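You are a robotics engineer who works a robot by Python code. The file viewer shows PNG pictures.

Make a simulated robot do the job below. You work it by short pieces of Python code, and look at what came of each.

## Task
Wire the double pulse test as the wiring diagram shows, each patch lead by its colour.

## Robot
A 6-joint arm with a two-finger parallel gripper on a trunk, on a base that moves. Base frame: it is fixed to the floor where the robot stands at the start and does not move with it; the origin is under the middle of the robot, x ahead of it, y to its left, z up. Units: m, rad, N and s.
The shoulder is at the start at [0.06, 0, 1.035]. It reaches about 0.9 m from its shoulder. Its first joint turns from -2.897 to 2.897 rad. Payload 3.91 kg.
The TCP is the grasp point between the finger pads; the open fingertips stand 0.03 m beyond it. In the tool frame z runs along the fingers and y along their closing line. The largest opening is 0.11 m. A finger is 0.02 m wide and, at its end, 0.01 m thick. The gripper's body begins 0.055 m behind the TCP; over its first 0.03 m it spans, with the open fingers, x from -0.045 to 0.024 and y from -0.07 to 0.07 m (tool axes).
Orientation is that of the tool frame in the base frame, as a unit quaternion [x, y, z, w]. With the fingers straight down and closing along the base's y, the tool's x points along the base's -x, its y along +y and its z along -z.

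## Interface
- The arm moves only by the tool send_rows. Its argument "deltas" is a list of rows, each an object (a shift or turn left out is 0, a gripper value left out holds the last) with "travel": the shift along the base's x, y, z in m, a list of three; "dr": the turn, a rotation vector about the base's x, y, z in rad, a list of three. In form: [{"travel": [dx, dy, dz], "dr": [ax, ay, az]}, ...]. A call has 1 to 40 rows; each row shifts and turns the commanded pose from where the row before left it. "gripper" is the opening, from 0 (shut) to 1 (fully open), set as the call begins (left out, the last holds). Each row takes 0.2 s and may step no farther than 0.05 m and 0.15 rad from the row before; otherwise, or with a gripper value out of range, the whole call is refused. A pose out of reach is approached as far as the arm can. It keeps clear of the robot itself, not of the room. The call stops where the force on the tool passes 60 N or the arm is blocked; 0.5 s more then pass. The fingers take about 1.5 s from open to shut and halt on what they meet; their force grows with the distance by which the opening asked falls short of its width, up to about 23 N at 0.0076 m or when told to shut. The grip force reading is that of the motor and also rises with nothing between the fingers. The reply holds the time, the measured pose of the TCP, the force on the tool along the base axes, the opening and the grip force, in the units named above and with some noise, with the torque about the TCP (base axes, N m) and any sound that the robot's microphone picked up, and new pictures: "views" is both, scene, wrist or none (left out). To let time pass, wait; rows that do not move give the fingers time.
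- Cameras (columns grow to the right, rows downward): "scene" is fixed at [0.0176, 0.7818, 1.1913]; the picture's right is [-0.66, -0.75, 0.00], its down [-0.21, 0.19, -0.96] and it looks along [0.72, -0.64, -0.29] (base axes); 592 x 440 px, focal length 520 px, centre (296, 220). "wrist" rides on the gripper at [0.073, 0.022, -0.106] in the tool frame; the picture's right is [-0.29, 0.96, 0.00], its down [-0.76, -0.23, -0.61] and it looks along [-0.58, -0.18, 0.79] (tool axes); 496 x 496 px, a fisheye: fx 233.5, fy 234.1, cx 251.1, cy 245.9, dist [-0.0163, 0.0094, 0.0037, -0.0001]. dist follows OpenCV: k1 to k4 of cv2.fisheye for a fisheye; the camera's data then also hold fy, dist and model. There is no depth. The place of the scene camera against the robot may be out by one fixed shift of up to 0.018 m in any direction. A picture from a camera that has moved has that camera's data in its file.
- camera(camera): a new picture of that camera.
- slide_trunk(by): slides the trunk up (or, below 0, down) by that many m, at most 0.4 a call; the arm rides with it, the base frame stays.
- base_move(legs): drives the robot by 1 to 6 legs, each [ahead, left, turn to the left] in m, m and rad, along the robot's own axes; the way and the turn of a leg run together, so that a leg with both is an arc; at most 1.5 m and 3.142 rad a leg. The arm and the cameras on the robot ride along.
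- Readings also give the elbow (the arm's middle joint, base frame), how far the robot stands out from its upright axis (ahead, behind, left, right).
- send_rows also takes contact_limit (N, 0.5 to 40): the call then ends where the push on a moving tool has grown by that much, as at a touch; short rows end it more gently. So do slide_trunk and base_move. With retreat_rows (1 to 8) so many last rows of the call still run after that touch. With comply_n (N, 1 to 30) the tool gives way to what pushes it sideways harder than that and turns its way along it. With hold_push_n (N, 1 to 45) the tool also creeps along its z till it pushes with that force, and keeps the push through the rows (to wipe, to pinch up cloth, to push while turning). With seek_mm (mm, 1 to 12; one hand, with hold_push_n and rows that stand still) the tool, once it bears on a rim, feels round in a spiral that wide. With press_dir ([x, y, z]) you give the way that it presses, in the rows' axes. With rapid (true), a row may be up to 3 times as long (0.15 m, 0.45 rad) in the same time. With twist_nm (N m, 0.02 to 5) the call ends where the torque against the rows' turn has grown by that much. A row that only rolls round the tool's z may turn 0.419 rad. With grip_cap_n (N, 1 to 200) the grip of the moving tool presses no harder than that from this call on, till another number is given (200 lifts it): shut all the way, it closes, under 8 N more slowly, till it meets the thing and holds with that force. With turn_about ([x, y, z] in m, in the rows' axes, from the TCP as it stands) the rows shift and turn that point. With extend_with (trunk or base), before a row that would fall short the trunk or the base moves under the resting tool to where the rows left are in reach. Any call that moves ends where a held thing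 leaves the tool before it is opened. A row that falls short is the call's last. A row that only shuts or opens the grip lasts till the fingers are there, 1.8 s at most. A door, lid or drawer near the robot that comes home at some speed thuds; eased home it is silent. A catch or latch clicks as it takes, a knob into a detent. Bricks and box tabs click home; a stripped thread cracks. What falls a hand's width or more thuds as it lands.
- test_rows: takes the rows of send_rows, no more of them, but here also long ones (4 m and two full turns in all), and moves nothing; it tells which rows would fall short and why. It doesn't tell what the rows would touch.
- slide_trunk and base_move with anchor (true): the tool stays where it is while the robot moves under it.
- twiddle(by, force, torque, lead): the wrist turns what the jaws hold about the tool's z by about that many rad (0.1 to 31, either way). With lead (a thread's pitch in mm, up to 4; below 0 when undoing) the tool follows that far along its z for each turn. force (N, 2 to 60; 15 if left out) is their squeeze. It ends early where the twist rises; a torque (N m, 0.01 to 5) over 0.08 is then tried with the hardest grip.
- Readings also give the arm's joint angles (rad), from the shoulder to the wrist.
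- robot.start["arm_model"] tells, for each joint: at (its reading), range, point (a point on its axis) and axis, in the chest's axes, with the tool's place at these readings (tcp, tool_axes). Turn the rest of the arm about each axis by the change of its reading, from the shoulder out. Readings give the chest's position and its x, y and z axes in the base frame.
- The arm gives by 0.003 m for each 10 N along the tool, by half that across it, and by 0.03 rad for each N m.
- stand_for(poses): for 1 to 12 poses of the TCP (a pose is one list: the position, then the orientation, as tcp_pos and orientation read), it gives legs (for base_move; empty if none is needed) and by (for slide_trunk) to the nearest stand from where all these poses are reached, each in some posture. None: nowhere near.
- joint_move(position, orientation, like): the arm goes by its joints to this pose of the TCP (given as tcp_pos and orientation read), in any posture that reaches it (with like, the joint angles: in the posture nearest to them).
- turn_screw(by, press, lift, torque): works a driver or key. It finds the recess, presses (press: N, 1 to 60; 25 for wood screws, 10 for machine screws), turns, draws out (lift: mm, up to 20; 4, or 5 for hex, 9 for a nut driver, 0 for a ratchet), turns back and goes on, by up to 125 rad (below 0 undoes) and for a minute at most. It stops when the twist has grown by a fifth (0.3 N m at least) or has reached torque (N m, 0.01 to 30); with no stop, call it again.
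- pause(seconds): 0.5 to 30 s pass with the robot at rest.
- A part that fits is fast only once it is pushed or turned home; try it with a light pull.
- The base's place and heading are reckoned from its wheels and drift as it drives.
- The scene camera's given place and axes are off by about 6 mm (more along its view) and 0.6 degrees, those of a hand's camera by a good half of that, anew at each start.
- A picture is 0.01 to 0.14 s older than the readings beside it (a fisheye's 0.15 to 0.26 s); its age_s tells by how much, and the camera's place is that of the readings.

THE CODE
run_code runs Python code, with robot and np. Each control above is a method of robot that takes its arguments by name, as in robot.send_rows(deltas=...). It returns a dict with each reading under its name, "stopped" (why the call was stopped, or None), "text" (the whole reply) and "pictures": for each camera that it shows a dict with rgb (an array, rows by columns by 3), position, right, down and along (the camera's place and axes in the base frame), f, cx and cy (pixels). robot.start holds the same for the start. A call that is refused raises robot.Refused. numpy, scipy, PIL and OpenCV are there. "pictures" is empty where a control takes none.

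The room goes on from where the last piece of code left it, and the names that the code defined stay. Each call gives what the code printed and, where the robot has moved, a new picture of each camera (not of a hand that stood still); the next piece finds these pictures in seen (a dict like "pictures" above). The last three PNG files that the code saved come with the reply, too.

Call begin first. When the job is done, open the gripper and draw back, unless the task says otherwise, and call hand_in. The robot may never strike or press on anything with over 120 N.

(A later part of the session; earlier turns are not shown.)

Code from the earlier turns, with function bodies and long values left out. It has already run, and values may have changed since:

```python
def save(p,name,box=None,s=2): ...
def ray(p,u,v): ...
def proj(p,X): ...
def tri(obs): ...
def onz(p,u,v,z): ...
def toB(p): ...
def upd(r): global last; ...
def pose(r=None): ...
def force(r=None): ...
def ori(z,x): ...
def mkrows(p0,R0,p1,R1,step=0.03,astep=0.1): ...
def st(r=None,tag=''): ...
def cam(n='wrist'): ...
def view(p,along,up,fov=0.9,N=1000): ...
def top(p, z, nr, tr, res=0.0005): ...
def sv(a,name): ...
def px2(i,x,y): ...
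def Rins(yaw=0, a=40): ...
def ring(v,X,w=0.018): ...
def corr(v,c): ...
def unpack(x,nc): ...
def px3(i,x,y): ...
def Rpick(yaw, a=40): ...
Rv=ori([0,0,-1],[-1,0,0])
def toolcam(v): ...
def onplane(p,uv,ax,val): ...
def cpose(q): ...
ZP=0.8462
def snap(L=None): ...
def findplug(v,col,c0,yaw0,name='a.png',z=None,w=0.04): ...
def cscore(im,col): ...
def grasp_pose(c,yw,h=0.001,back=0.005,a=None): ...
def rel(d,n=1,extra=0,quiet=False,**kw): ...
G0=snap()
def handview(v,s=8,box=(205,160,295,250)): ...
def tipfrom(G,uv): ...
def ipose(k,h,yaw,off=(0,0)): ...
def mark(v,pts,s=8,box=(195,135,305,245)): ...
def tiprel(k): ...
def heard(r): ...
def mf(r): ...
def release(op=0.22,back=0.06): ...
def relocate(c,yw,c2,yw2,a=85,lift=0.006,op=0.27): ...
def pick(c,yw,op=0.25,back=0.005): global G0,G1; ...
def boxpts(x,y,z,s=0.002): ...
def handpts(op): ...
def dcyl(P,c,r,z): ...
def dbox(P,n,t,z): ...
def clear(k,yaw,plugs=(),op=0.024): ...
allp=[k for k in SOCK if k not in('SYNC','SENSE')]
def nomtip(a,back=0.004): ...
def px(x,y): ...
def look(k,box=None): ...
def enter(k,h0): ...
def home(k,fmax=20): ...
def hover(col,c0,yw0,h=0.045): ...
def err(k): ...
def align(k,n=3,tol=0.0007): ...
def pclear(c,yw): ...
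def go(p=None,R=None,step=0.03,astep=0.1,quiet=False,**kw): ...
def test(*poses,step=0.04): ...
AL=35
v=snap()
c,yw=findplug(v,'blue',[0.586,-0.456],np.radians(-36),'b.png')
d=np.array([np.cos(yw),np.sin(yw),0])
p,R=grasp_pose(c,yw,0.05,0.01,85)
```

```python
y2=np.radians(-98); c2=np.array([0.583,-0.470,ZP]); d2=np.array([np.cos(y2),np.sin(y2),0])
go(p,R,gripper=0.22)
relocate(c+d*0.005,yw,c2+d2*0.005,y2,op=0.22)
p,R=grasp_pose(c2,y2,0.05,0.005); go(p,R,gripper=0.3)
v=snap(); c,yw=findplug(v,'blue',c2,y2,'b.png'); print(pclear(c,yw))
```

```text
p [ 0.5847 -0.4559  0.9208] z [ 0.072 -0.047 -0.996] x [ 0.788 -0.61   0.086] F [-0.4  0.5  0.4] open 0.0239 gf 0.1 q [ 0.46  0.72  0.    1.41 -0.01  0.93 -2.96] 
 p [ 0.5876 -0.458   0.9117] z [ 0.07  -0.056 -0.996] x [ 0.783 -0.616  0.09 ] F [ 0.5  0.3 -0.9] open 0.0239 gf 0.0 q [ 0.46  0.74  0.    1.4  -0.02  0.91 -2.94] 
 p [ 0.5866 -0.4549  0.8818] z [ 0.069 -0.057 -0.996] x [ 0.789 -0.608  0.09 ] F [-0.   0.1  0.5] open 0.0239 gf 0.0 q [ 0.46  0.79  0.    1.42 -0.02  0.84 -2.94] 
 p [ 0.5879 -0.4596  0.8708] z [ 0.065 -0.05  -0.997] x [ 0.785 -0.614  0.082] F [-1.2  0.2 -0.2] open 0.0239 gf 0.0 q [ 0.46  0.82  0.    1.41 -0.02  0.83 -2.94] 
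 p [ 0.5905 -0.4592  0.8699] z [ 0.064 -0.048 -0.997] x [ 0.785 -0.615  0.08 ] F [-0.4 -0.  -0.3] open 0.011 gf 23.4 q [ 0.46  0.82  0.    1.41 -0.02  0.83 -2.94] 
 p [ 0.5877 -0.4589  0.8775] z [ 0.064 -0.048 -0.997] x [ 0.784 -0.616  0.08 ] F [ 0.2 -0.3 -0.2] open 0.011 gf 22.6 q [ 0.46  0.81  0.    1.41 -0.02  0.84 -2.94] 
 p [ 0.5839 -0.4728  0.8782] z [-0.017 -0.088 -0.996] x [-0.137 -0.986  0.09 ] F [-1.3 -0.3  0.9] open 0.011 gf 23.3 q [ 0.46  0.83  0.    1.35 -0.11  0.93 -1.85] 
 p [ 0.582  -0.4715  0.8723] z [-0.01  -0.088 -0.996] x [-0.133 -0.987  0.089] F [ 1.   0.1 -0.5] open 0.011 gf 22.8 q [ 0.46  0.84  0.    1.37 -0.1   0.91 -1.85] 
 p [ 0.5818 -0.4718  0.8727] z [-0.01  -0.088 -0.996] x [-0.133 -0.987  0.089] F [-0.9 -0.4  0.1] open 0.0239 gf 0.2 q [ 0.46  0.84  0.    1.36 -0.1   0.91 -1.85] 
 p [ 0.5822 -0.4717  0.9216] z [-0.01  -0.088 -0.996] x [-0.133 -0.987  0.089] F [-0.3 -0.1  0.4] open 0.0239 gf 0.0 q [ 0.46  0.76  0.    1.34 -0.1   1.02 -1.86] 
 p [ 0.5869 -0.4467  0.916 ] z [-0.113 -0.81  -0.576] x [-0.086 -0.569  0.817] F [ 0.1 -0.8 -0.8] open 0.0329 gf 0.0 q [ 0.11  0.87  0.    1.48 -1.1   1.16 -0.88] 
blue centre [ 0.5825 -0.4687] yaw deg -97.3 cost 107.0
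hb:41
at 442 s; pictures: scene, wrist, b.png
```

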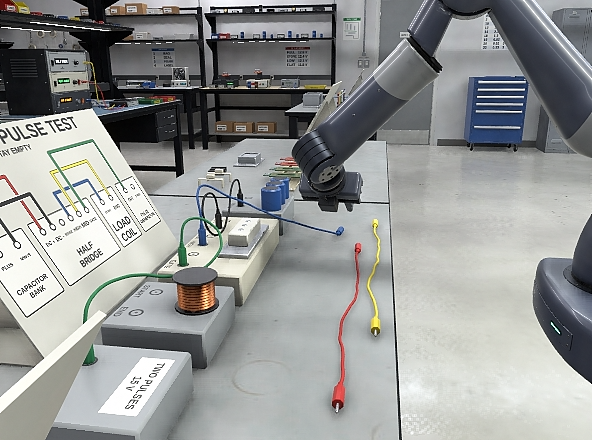

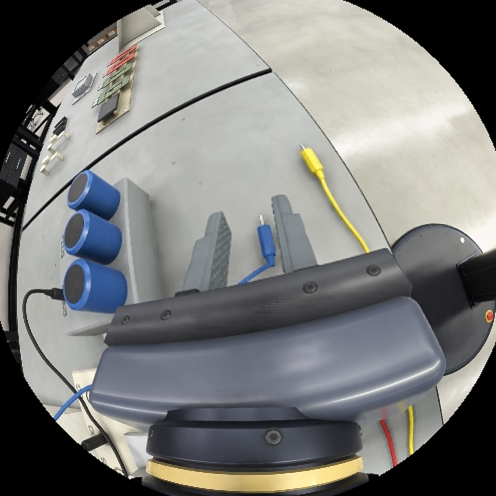

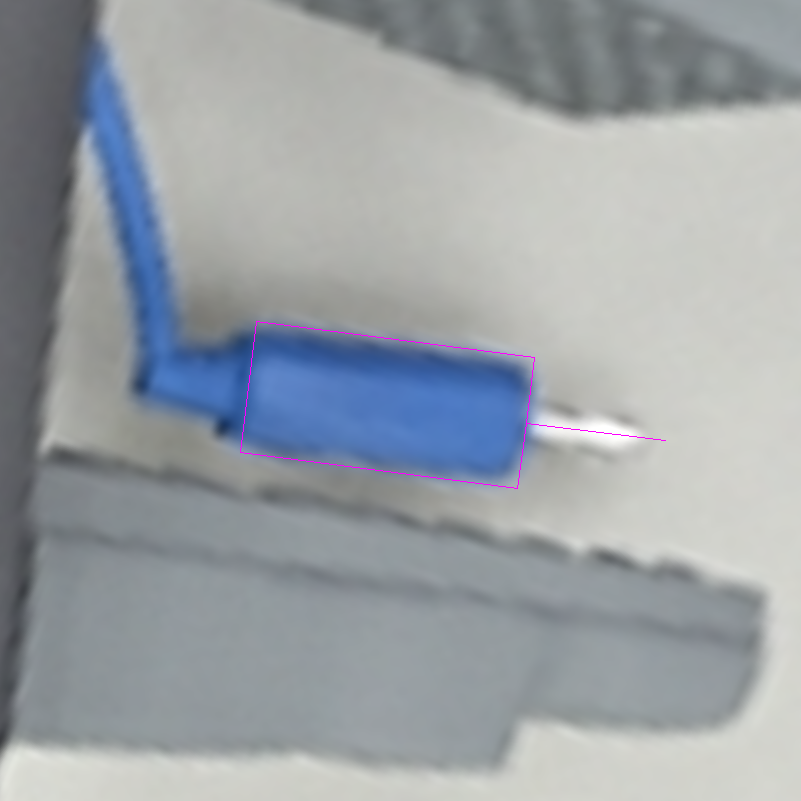

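```python
pick(c,yw,op=0.23,back=0.005)
```

```text
p [ 0.5844 -0.4465  0.8658] z [-0.096 -0.812 -0.576] x [-0.072 -0.572  0.817] F [-0.1 -0.   0.7] open 0.025 gf 0.2 q [ 0.1   0.97  0.    1.49 -1.16  1.1  -0.77] STOP:stopped in row 11: the force on the tool changed by as much as was asked; the commanded pose now lies on the row's line, as far along as the tool got
corner [ 0.5822 -0.4651  0.8403]
 p [ 0.5844 -0.4464  0.8657] z [-0.1   -0.812 -0.575] x [-0.072 -0.571  0.818] F [0.2 0.4 1.5] open 0.0109 gf 23.0 q [ 0.1   0.97  0.    1.49 -1.16  1.1  -0.77] 
 p [ 0.5845 -0.4452  0.9001] z [-0.098 -0.812 -0.576] x [-0.073 -0.571  0.818] F [ 0.3 -0.1  0.3] open 0.0109 gf 23.0 q [ 0.1   0.9   0.    1.5  -1.12  1.13 -0.84]
at 452 s; pictures: scene, wrist, a.png
```

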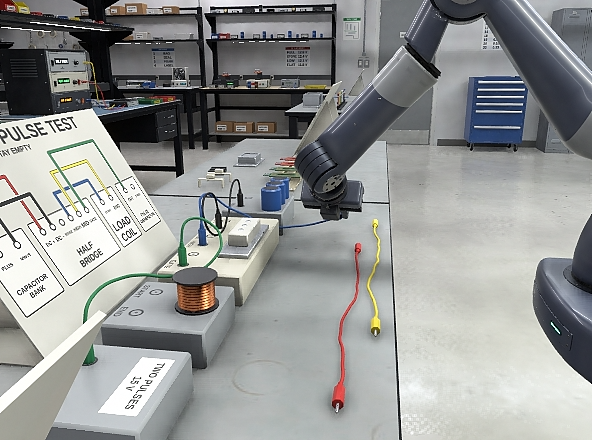

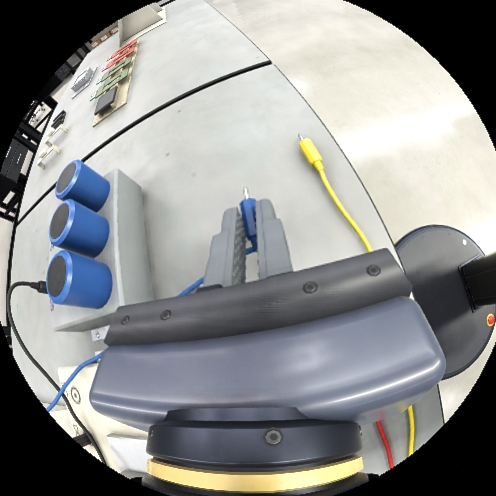

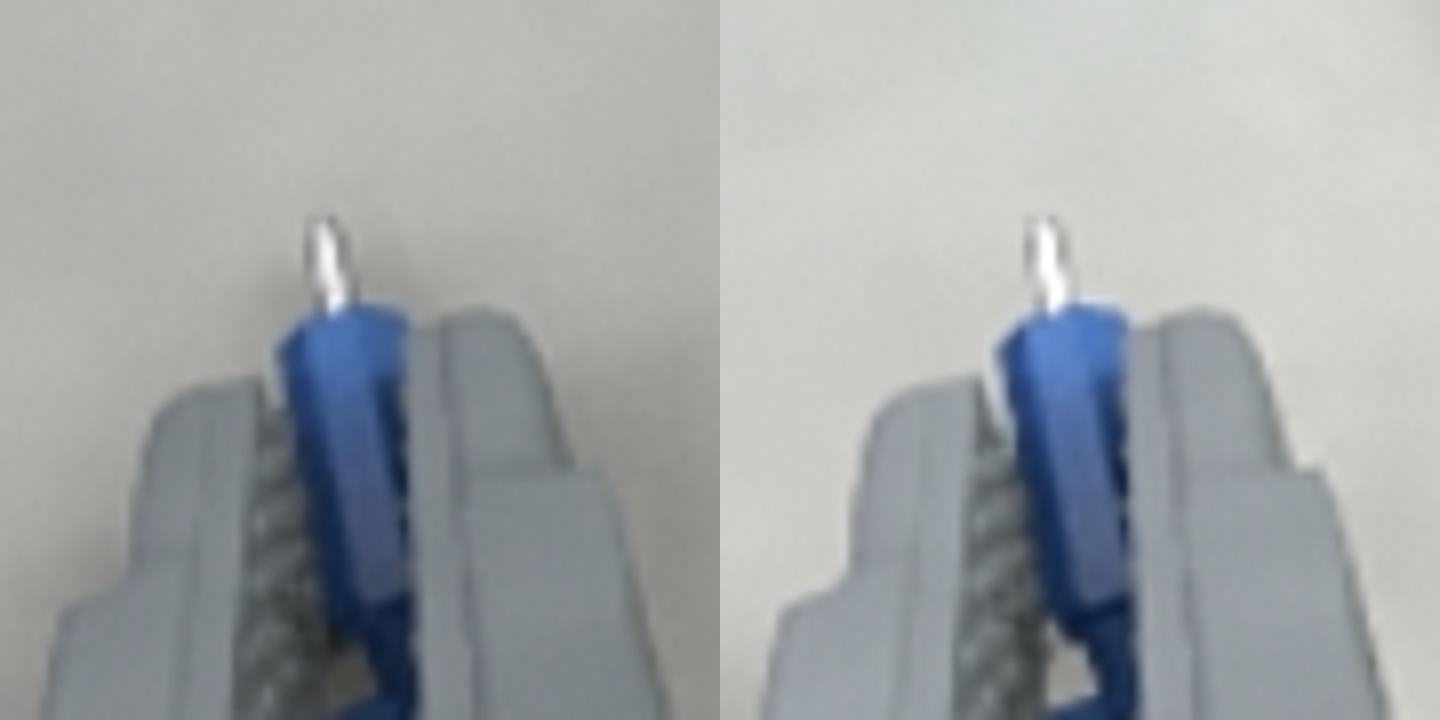

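```python
TIP,upv=tipfrom(G0,px(322,213)); print(TIP,upv,nomtip(35,0.005),[clear('START',y,allp) for y in (0.6,0.7,0.8,0.9)])
p,R=pose()
go([0.60,-0.38,1.0],R,step=0.02)
go([0.61,-0.24,1.04],Rins(0.75,AL),step=0.02)
go([0.68,-0.10,1.05],Rins(0.75,AL),step=0.015)
go(*ipose('START',0.09,0.75),step=0.015)
save(cam('scene'),'b.png',(60,130,360,380),5)
```

```text
[ 0.0132 -0.0001  0.0522] [ 0.8188 -0.0014 -0.574 ] [0.0138 0.     0.0536] ['coil:9', 'coil:12', 'coil:15', 'GATE:17']
 p [ 0.6006 -0.3801  1.0013] z [-0.099 -0.81  -0.578] x [-0.072 -0.573  0.816] F [-0.2 -0.1  0.2] open 0.0109 gf 23.0 q [-0.04  0.72  0.    1.43 -0.98  1.35 -1.02] 
 p [ 0.6106 -0.2395  1.0399] z [ 0.423  0.389 -0.819] x [-0.599 -0.557 -0.574] F [ 0.   0.5 -0.8] open 0.0109 gf 23.2 q [ 0.23  0.39  0.    1.64  0.68  0.87 -1.38] 
 p [ 0.6776 -0.101   1.0489] z [ 0.418  0.397 -0.817] x [-0.597 -0.557 -0.577] F [-0.7 -0.6 -0.6] open 0.0109 gf 23.1 q [-0.1   0.52  0.    1.42  0.54  0.78 -0.98] 
 p [ 0.7847 -0.0482  1.0323] z [ 0.418  0.387 -0.822] x [-0.602 -0.559 -0.57 ] F [0.2 0.5 0.1] open 0.0109 gf 23.0 q [-0.18  0.83  0.    0.96  0.42  0.87 -0.78]
at 462 s; pictures: scene, wrist, b.png
```

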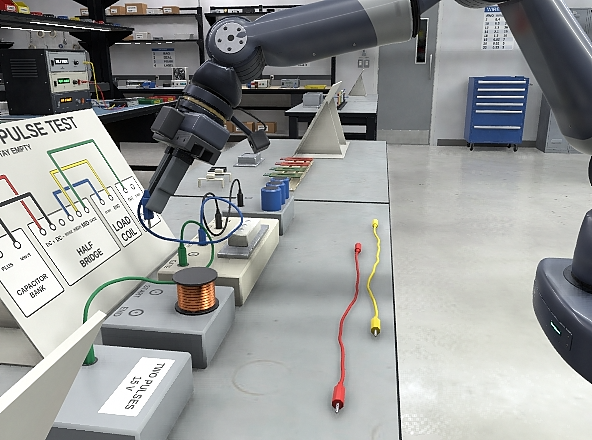

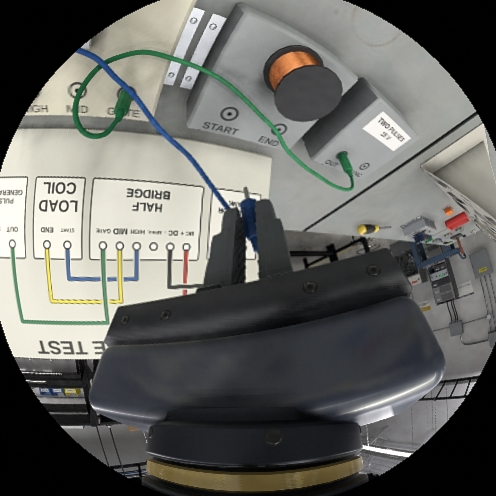

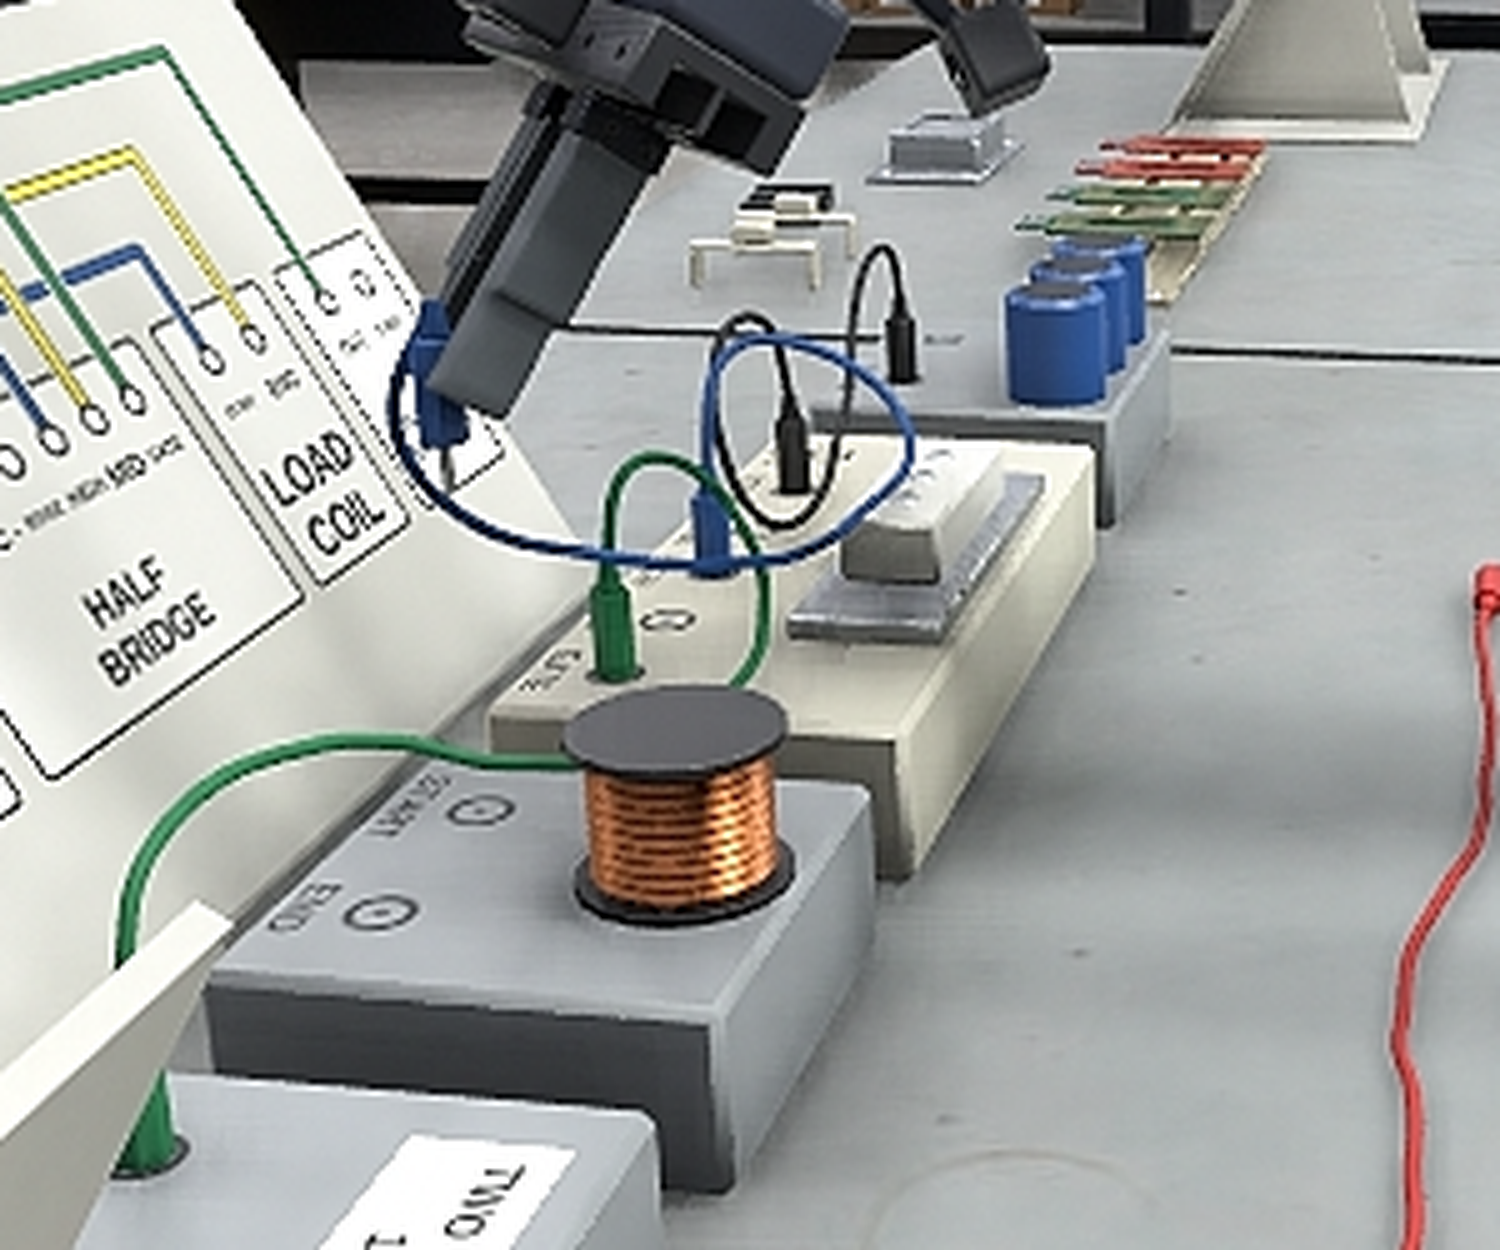

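```python
go(*ipose('START',0.02,0.75),step=0.006)
h=align('START'); look('START');
```

```text
p [ 0.7884 -0.0491  0.9587] z [ 0.415  0.389 -0.822] x [-0.602 -0.56  -0.569] F [-0.1  0.1 -0.1] open 0.0109 gf 22.9 q [-0.18  0.92  0.    1.03  0.49  0.73 -0.87] 
err [-0.0016 -0.0002  0.    ] h 0.0185 ringscore 0.85
err [-0.0007 -0.0007  0.    ] h 0.0185 ringscore 0.83
err [-0.0004 -0.0003  0.    ] h 0.0177 ringscore 0.85
tip-socket [-0.0001  0.0006  0.0177]
ring 0.85424256 [-0.0006  0.0002  0.    ]
at 468 s; pictures: scene, wrist, a.png
```

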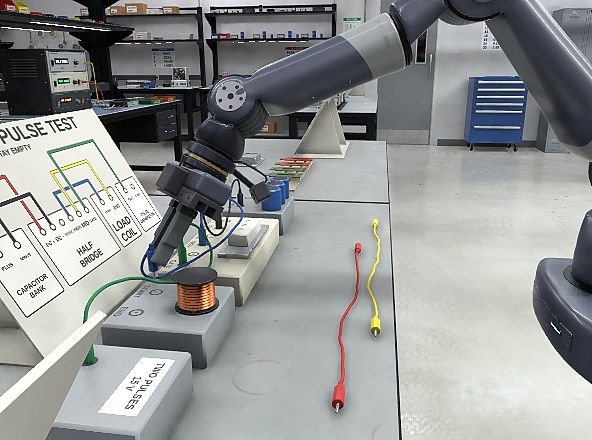

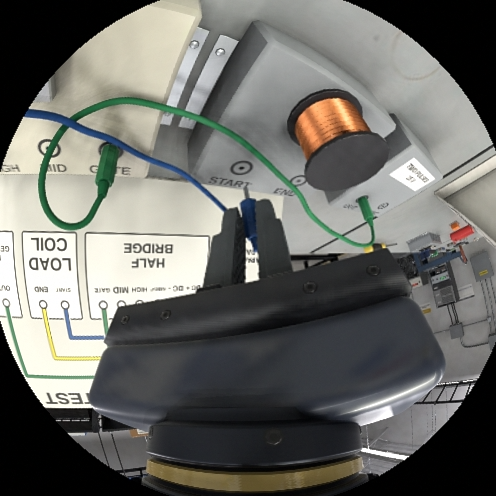

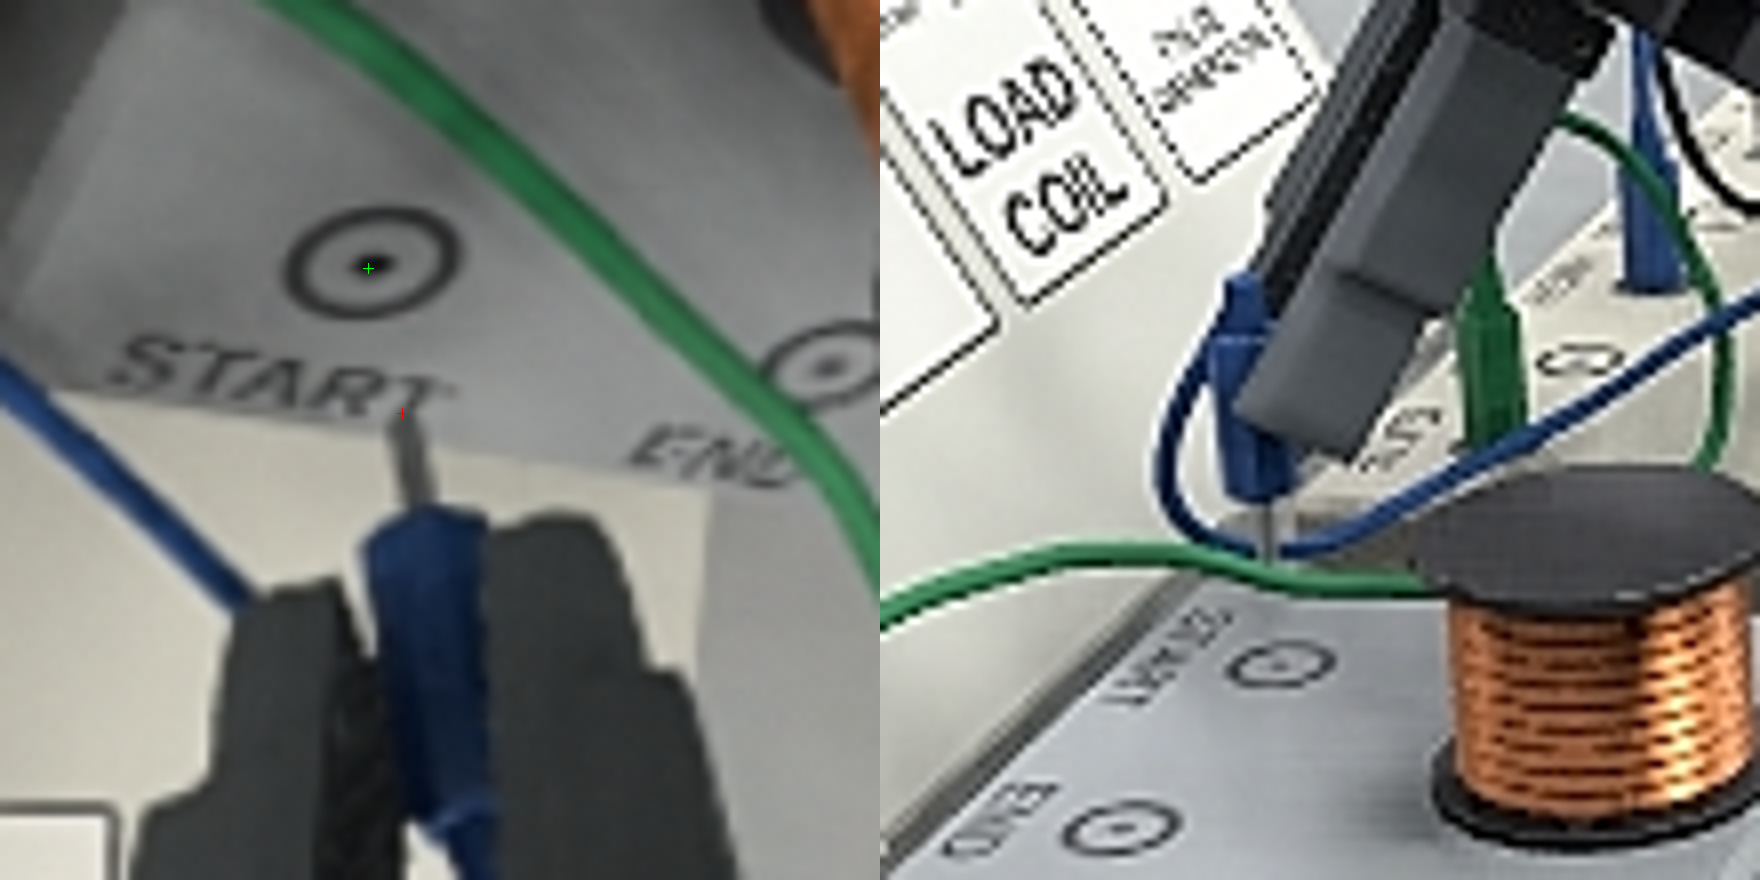

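```python
enter('START',h)
if tiprel('START')[2]<-0.0035: ok=home('START')
look('START');
```

```text
[-0.0012  0.0011  0.0042]
[0.0001 0.0013 0.0037] [-0.2 -0.9  0.9] []
[-0.0018 -0.0012  0.0005] [-0.8 -0.4  0.2] []
[-0.0003  0.0002 -0.0017] [-0.5  0.   0.2] []
[-0.0007  0.0001 -0.0024] [-1.5  1.2  1.9] []
[-0.0012 -0.0001 -0.0043] [-1.   1.6  3.3] []
[-0.0012 -0.0001 -0.0044] [-0.2  2.1  4.4] []
[-0.0003 -0.0001 -0.0065] [0.2 1.8 3.1] []
[-0.0003  0.     -0.0067] [-0.7  1.8  3.8] []
[-0.001  -0.0001 -0.0081] [-0.7  1.5  5.3] []
[-0.0011 -0.0002 -0.0086] [-1.8  1.2  6.9] []
[-0.0004 -0.0004 -0.0086] [-1.1  1.5  8.5] []
[ 0.0013  0.0002 -0.0093] [-1.4  1.7  9.4] []
[ 0.0014  0.0003 -0.0094] [-0.4  2.2  9.9] []
[ 0.0015  0.0003 -0.0097] [-0.7  2.4 11. ] []
[ 0.0003  0.0002 -0.0131] [-0.1  2.7  9.1] []
[-0.0007  0.001  -0.014 ] [-0.2  2.5  9. ] ['heard: snap']
[-0.0007  0.001  -0.0143] [0.3 2.5 9.1] []
[-0.0007  0.0011 -0.0143] [-0.4  2.4 11.9] []
[-0.0006  0.001  -0.0144] [-2.5  2.2 15.3] []
pull [-0.0009  0.001  -0.0144] [ 3.4  2.5 -3.6] []
tip-socket [-0.0005  0.0009 -0.014 ]
ring 0.40721452 [0.0002 0.0024 0.    ]
at 492 s; pictures: scene, wrist, a.png
```

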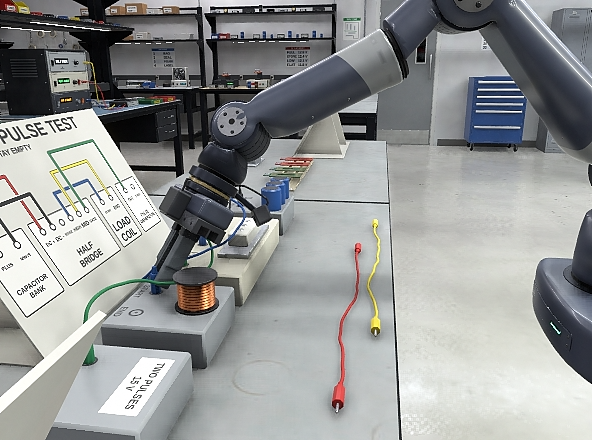

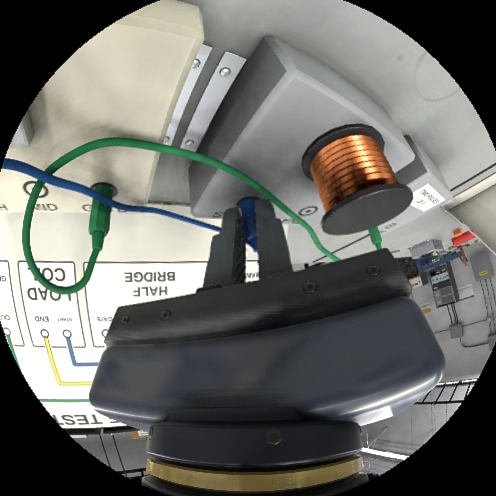

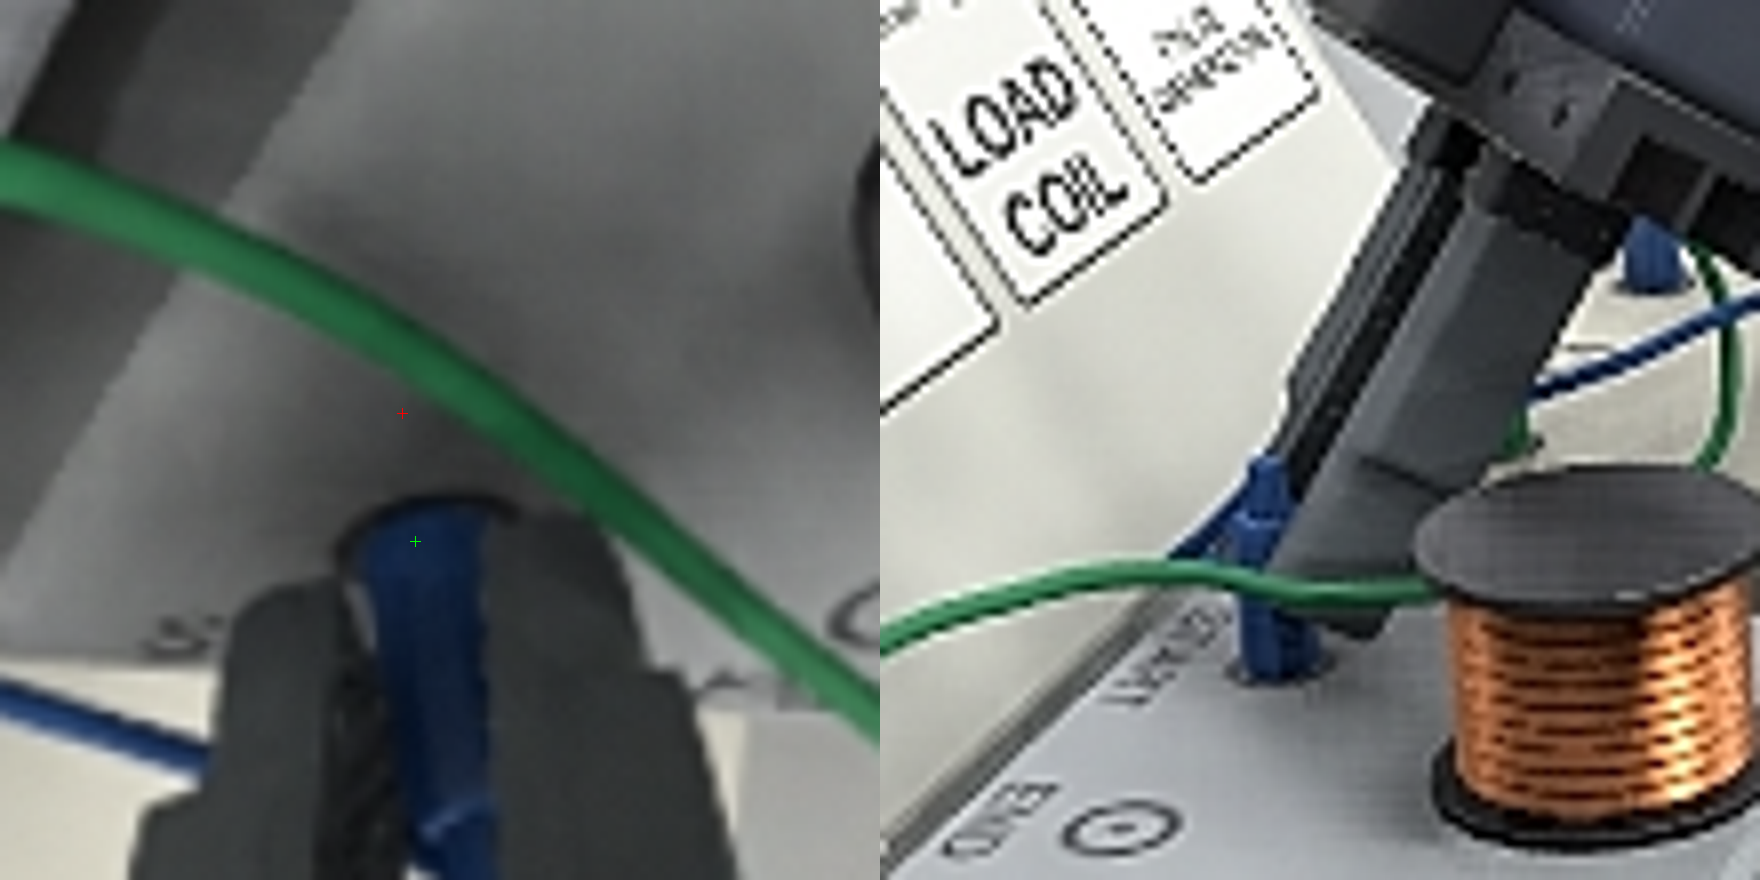

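```python
release(0.21,0.06)
rel([-0.03,-0.02,0.06],4)
go([0.72,-0.14,1.07],ori([0.35,0,-1],[-1,0,0]))
va=snap()
go([0.72,-0.33,1.07],ori([0.35,0,-1],[-1,0,0]))
vb=snap(); sb=cam('scene')
sv(np.vstack([top(va,0.892,(0.68,0.92),(-0.40,0.18),0.0004),top(vb,0.892,(0.68,0.92),(-0.60,-0.02),0.0004)[:,:1450]]) if top(va,0.892,(0.68,0.92),(-0.40,0.18),0.0004).shape[1]==1450 else top(va,0.892,(0.68,0.92),(-0.40,0.18),0.0004),'a.png')
save(sb,'b.png',(60,150,320,360),5.5)
```

```text
p [ 0.7597 -0.074   0.976 ] z [ 0.416  0.393 -0.82 ] x [-0.596 -0.563 -0.572] F [0.3 0.5 0.5] open 0.023 gf 0.0 q [-0.14  0.82  0.    1.16  0.54  0.72 -0.96] 
 p [ 0.7295 -0.0927  1.0369] z [ 0.417  0.394 -0.819] x [-0.595 -0.562 -0.574] F [0.2 0.7 0.7] open 0.023 gf 0.0 q [-0.11  0.66  0.    1.23  0.51  0.81 -0.94] 
 p [ 0.7204 -0.1416  1.0697] z [ 0.331 -0.006 -0.944] x [-0.944  0.005 -0.331] F [-0.3 -0.9 -0.2] open 0.023 gf 0.1 q [-0.17  0.64  0.    1.08 -0.06  1.09  0.18] 
 p [ 0.7205 -0.3307  1.0686] z [ 0.332 -0.002 -0.943] x [-0.943  0.003 -0.332] F [ 0.7 -0.1  0.5] open 0.023 gf 0.0 q [ 0.19  0.66  0.    1.06  0.08  1.1  -0.23]
at 503 s; pictures: scene, wrist, a.png, b.png
```

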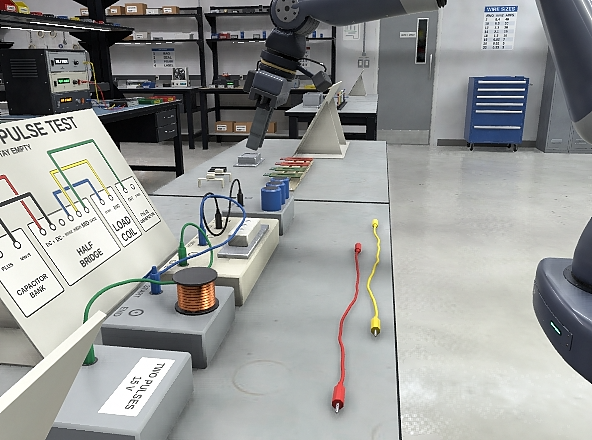

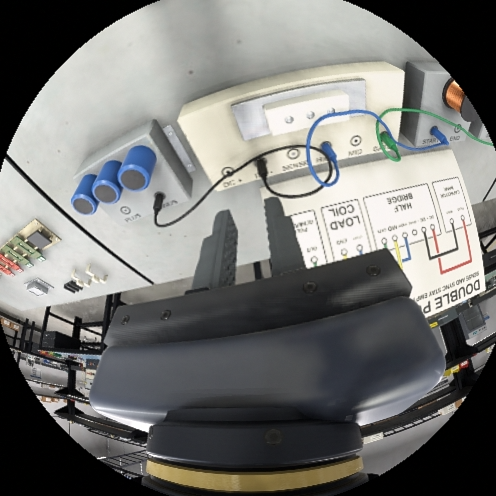

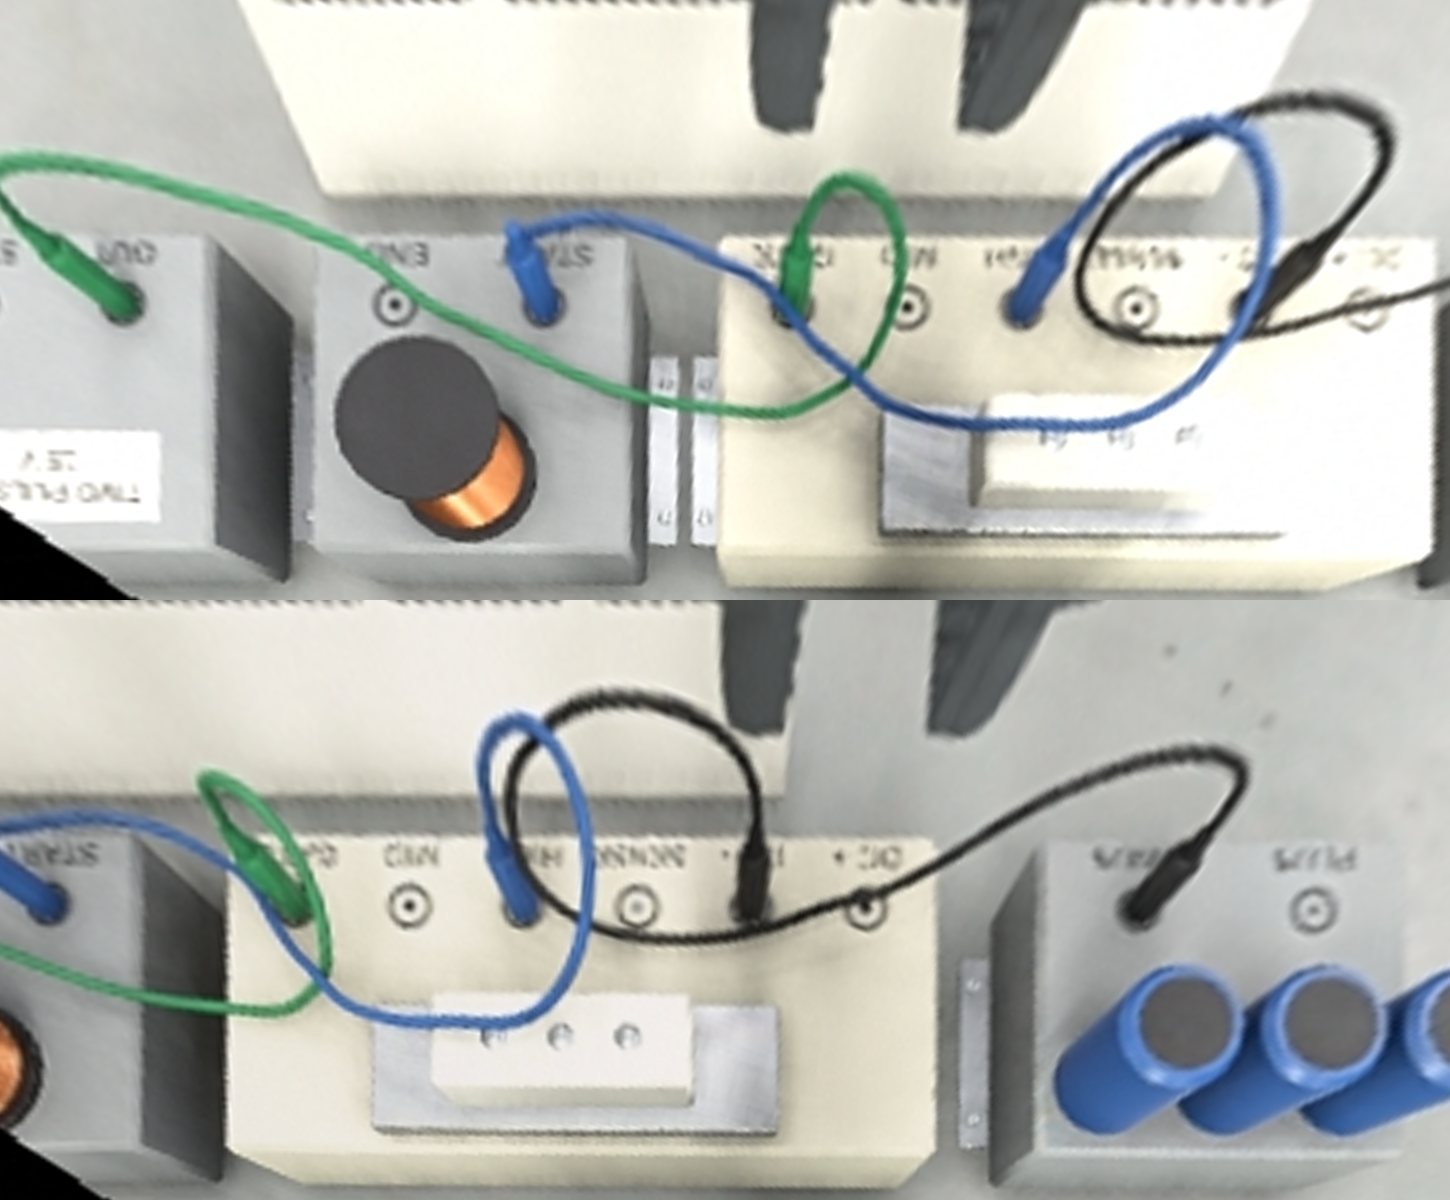

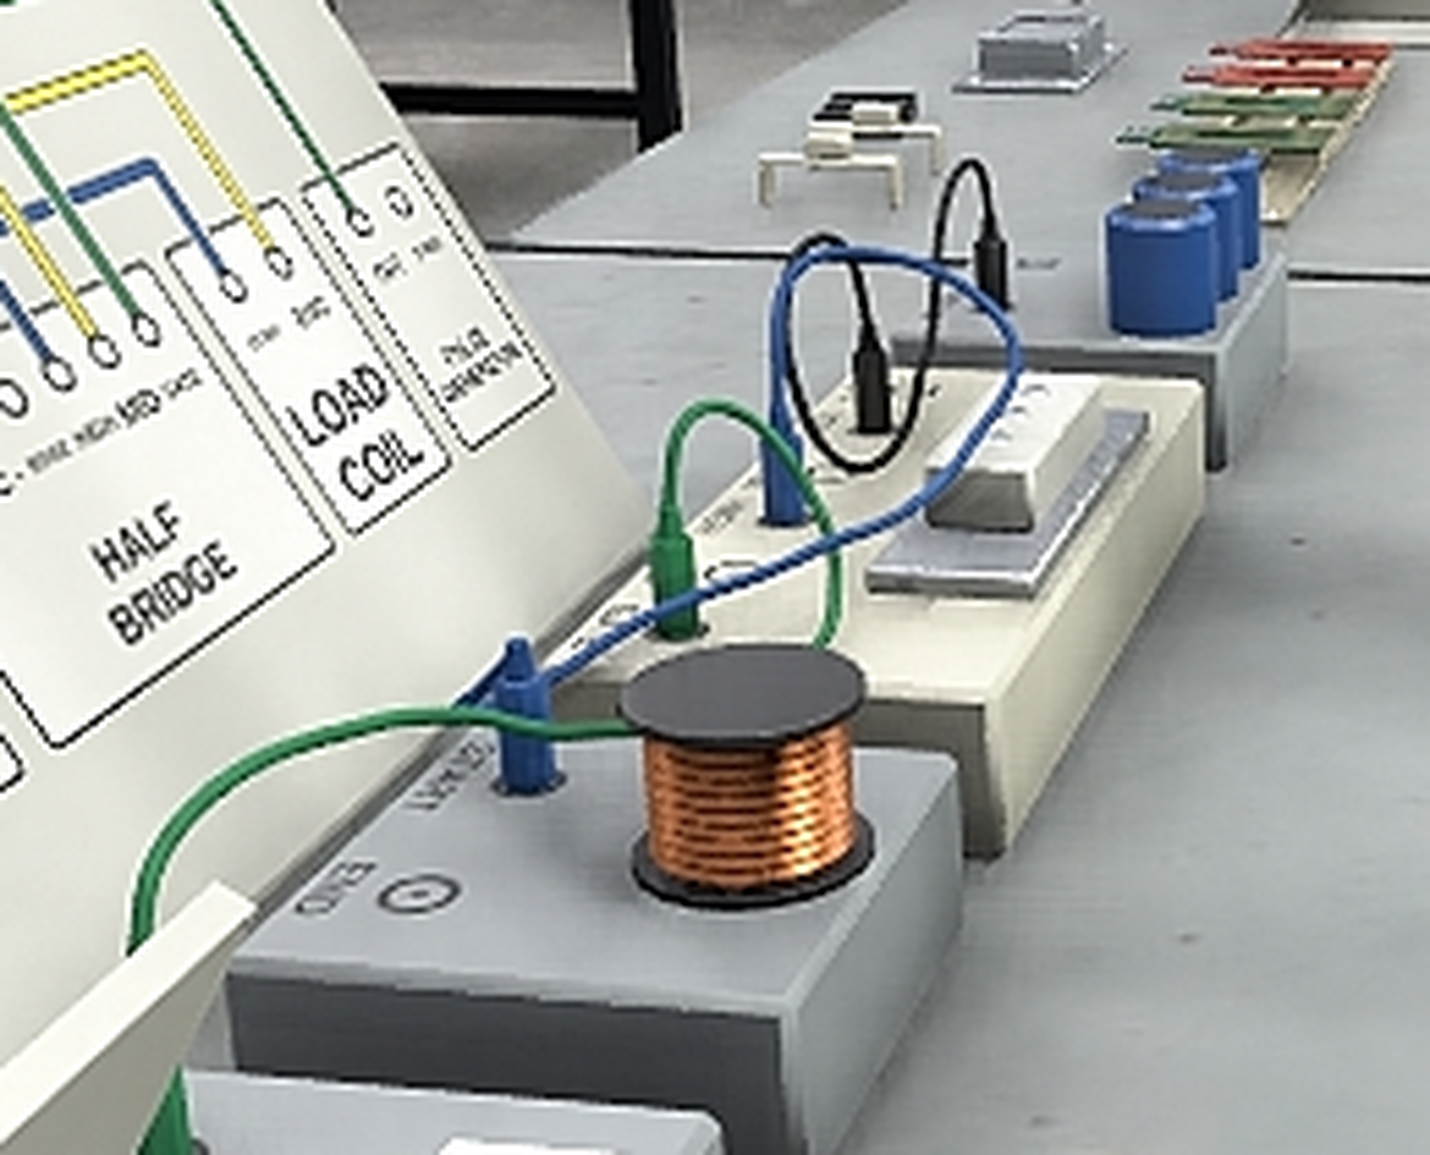

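```python
go([0.58,-0.15,1.05],Rv)
c,yw=hover('red',[0.543,0.094],np.pi/2); print(pclear(c,yw))
```

```text
p [ 0.5794 -0.1472  1.0525] z [ 0.003  0.003 -1.   ] x [-1.    -0.001 -0.003] F [ 0.4 -0.   0.5] open 0.023 gf 0.0 q [-0.18  0.45  0.    1.39  0.    1.3   0.16] 
 p [0.5438 0.0726 0.9115] z [-0.003  0.822 -0.569] x [-0.001  0.569  0.822] F [-0.3  0.4 -0.3] open 0.0331 gf 0.0 q [-0.32  0.8   0.    1.67  1.36  0.93  0.84] 
red centre [0.5441 0.0953] yaw deg 89.7 cost 47.0
coilm:95
at 510 s; pictures: scene, wrist, b.png
```

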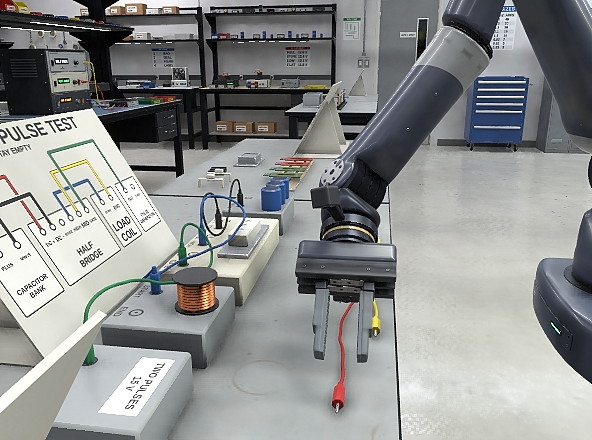

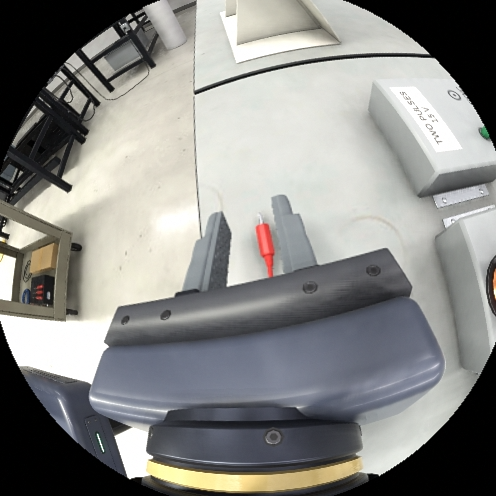

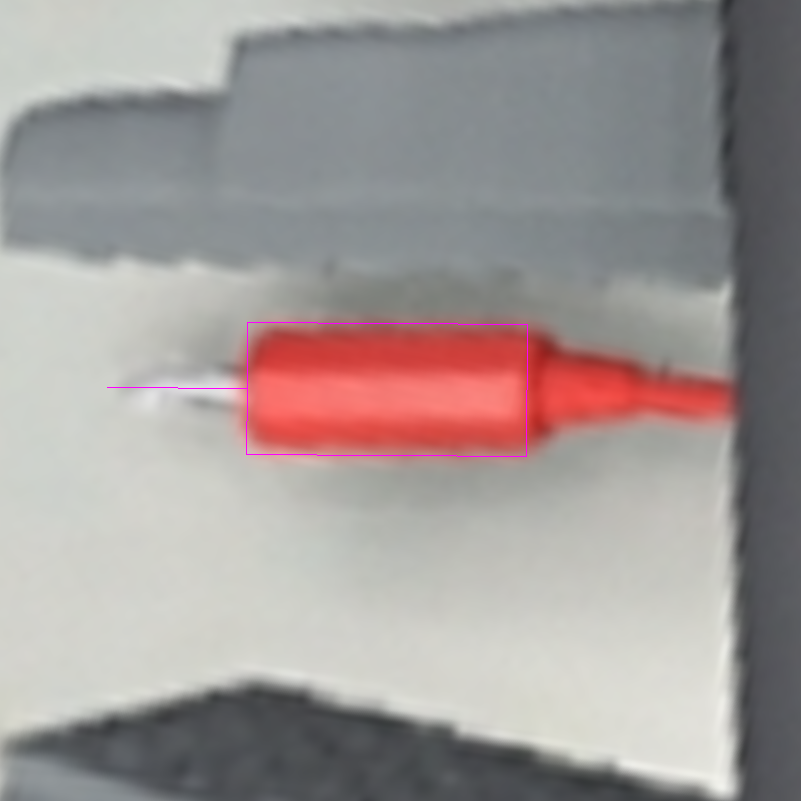

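```python
pick(c+[0,-0.0008,0],yw,back=0.005)
```

```text
p [0.5413 0.07   0.8662] z [ 0.007  0.817 -0.577] x [-0.003  0.577  0.817] F [0.8 0.5 2. ] open 0.028 gf 0.1 q [-0.32  0.9   0.    1.67  1.44  0.9   0.7 ] STOP:stopped in row 9: the force on the tool changed by as much as was asked; the commanded pose now lies on the row's line, as far along as the tool got
corner [0.5416 0.0888 0.8407]
 p [0.5421 0.0713 0.8662] z [ 0.008  0.819 -0.573] x [-0.001  0.573  0.819] F [-0.4 -1.   0.3] open 0.0108 gf 23.4 q [-0.31  0.9   0.    1.67  1.45  0.91  0.7 ] 
 p [0.5419 0.0697 0.901 ] z [ 0.005  0.82  -0.572] x [-0.001  0.572  0.82 ] F [-0.6 -0.9  0.3] open 0.0108 gf 23.1 q [-0.31  0.82  0.    1.68  1.39  0.92  0.79]
at 519 s; pictures: scene, wrist, a.png
```

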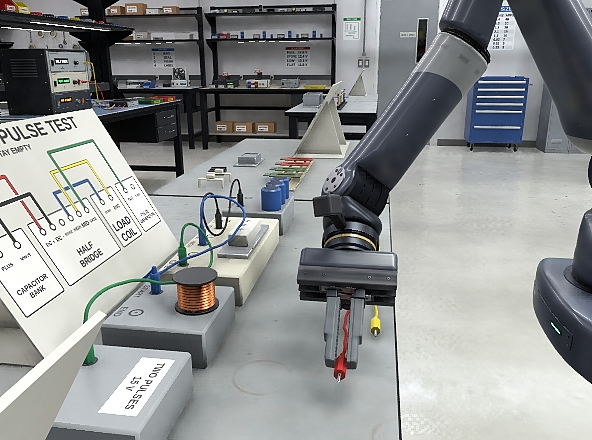

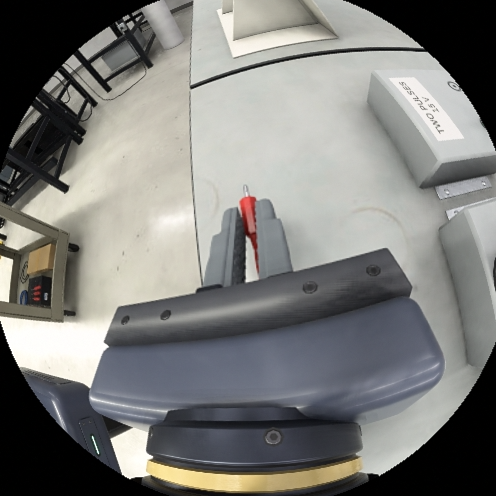

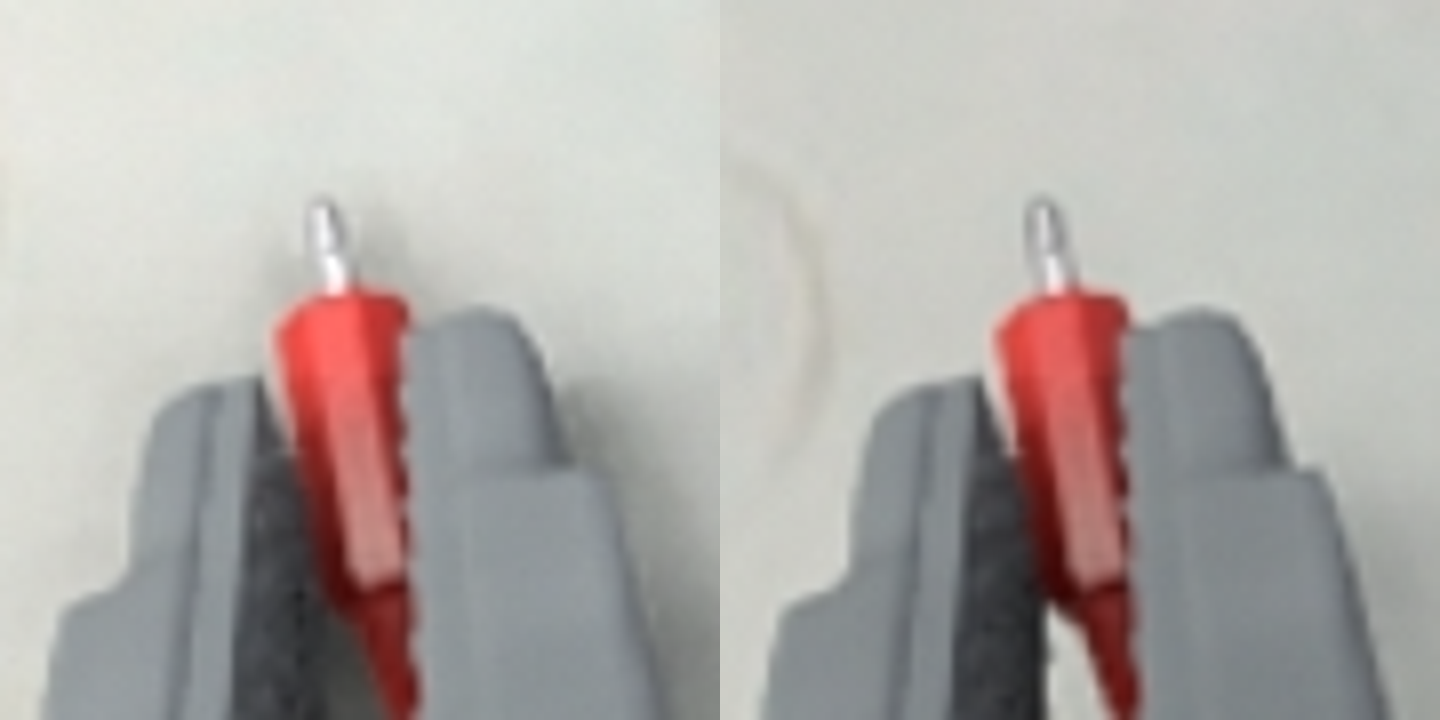

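```python
TIP,upv=tipfrom(G0,px(321,197)); print(TIP,upv,nomtip(35,0.005))
p,R=pose()
go([0.60,-0.02,0.99],R,step=0.02)
go([0.64,-0.20,1.05],Rins(-0.6,AL),step=0.02)
go([0.68,-0.37,1.05],Rins(0.2,AL),step=0.02)
go(*ipose('DC+',0.075,0.2),step=0.012)
save(cam('scene'),'b.png',(130,120,400,350),5)
```

```text
[0.0142 0.0001 0.0539] [ 0.82    0.0055 -0.5723] [0.0138 0.     0.0536]
 p [ 0.6    -0.0187  0.9898] z [ 0.006  0.821 -0.572] x [-0.002  0.572  0.821] F [0.9 0.2 0.7] open 0.0108 gf 22.9 q [-0.09  0.7   0.    1.51  1.1   1.16  1.05] 
 p [ 0.6403 -0.1999  1.0497] z [ 0.476 -0.322 -0.818] x [-0.674  0.465 -0.575] F [-0.  -0.2 -0.2] open 0.0108 gf 22.4 q [-0.23  0.42  0.    1.57 -0.61  0.8   1.17] 
 p [ 0.6805 -0.3701  1.049 ] z [ 0.566  0.115 -0.816] x [-0.8   -0.163 -0.578] F [-0.5 -0.6 -0.4] open 0.0108 gf 23.0 q [ 0.37  0.53  0.    1.4   0.49  0.74 -0.87] 
 p [ 0.7788 -0.3698  1.0168] z [ 0.563  0.116 -0.818] x [-0.802 -0.163 -0.575] F [-0.4  0.5 -0.2] open 0.0108 gf 22.9 q [ 0.3   0.8   0.    1.06  0.42  0.78 -0.74]
at 531 s; pictures: scene, wrist, b.png
```

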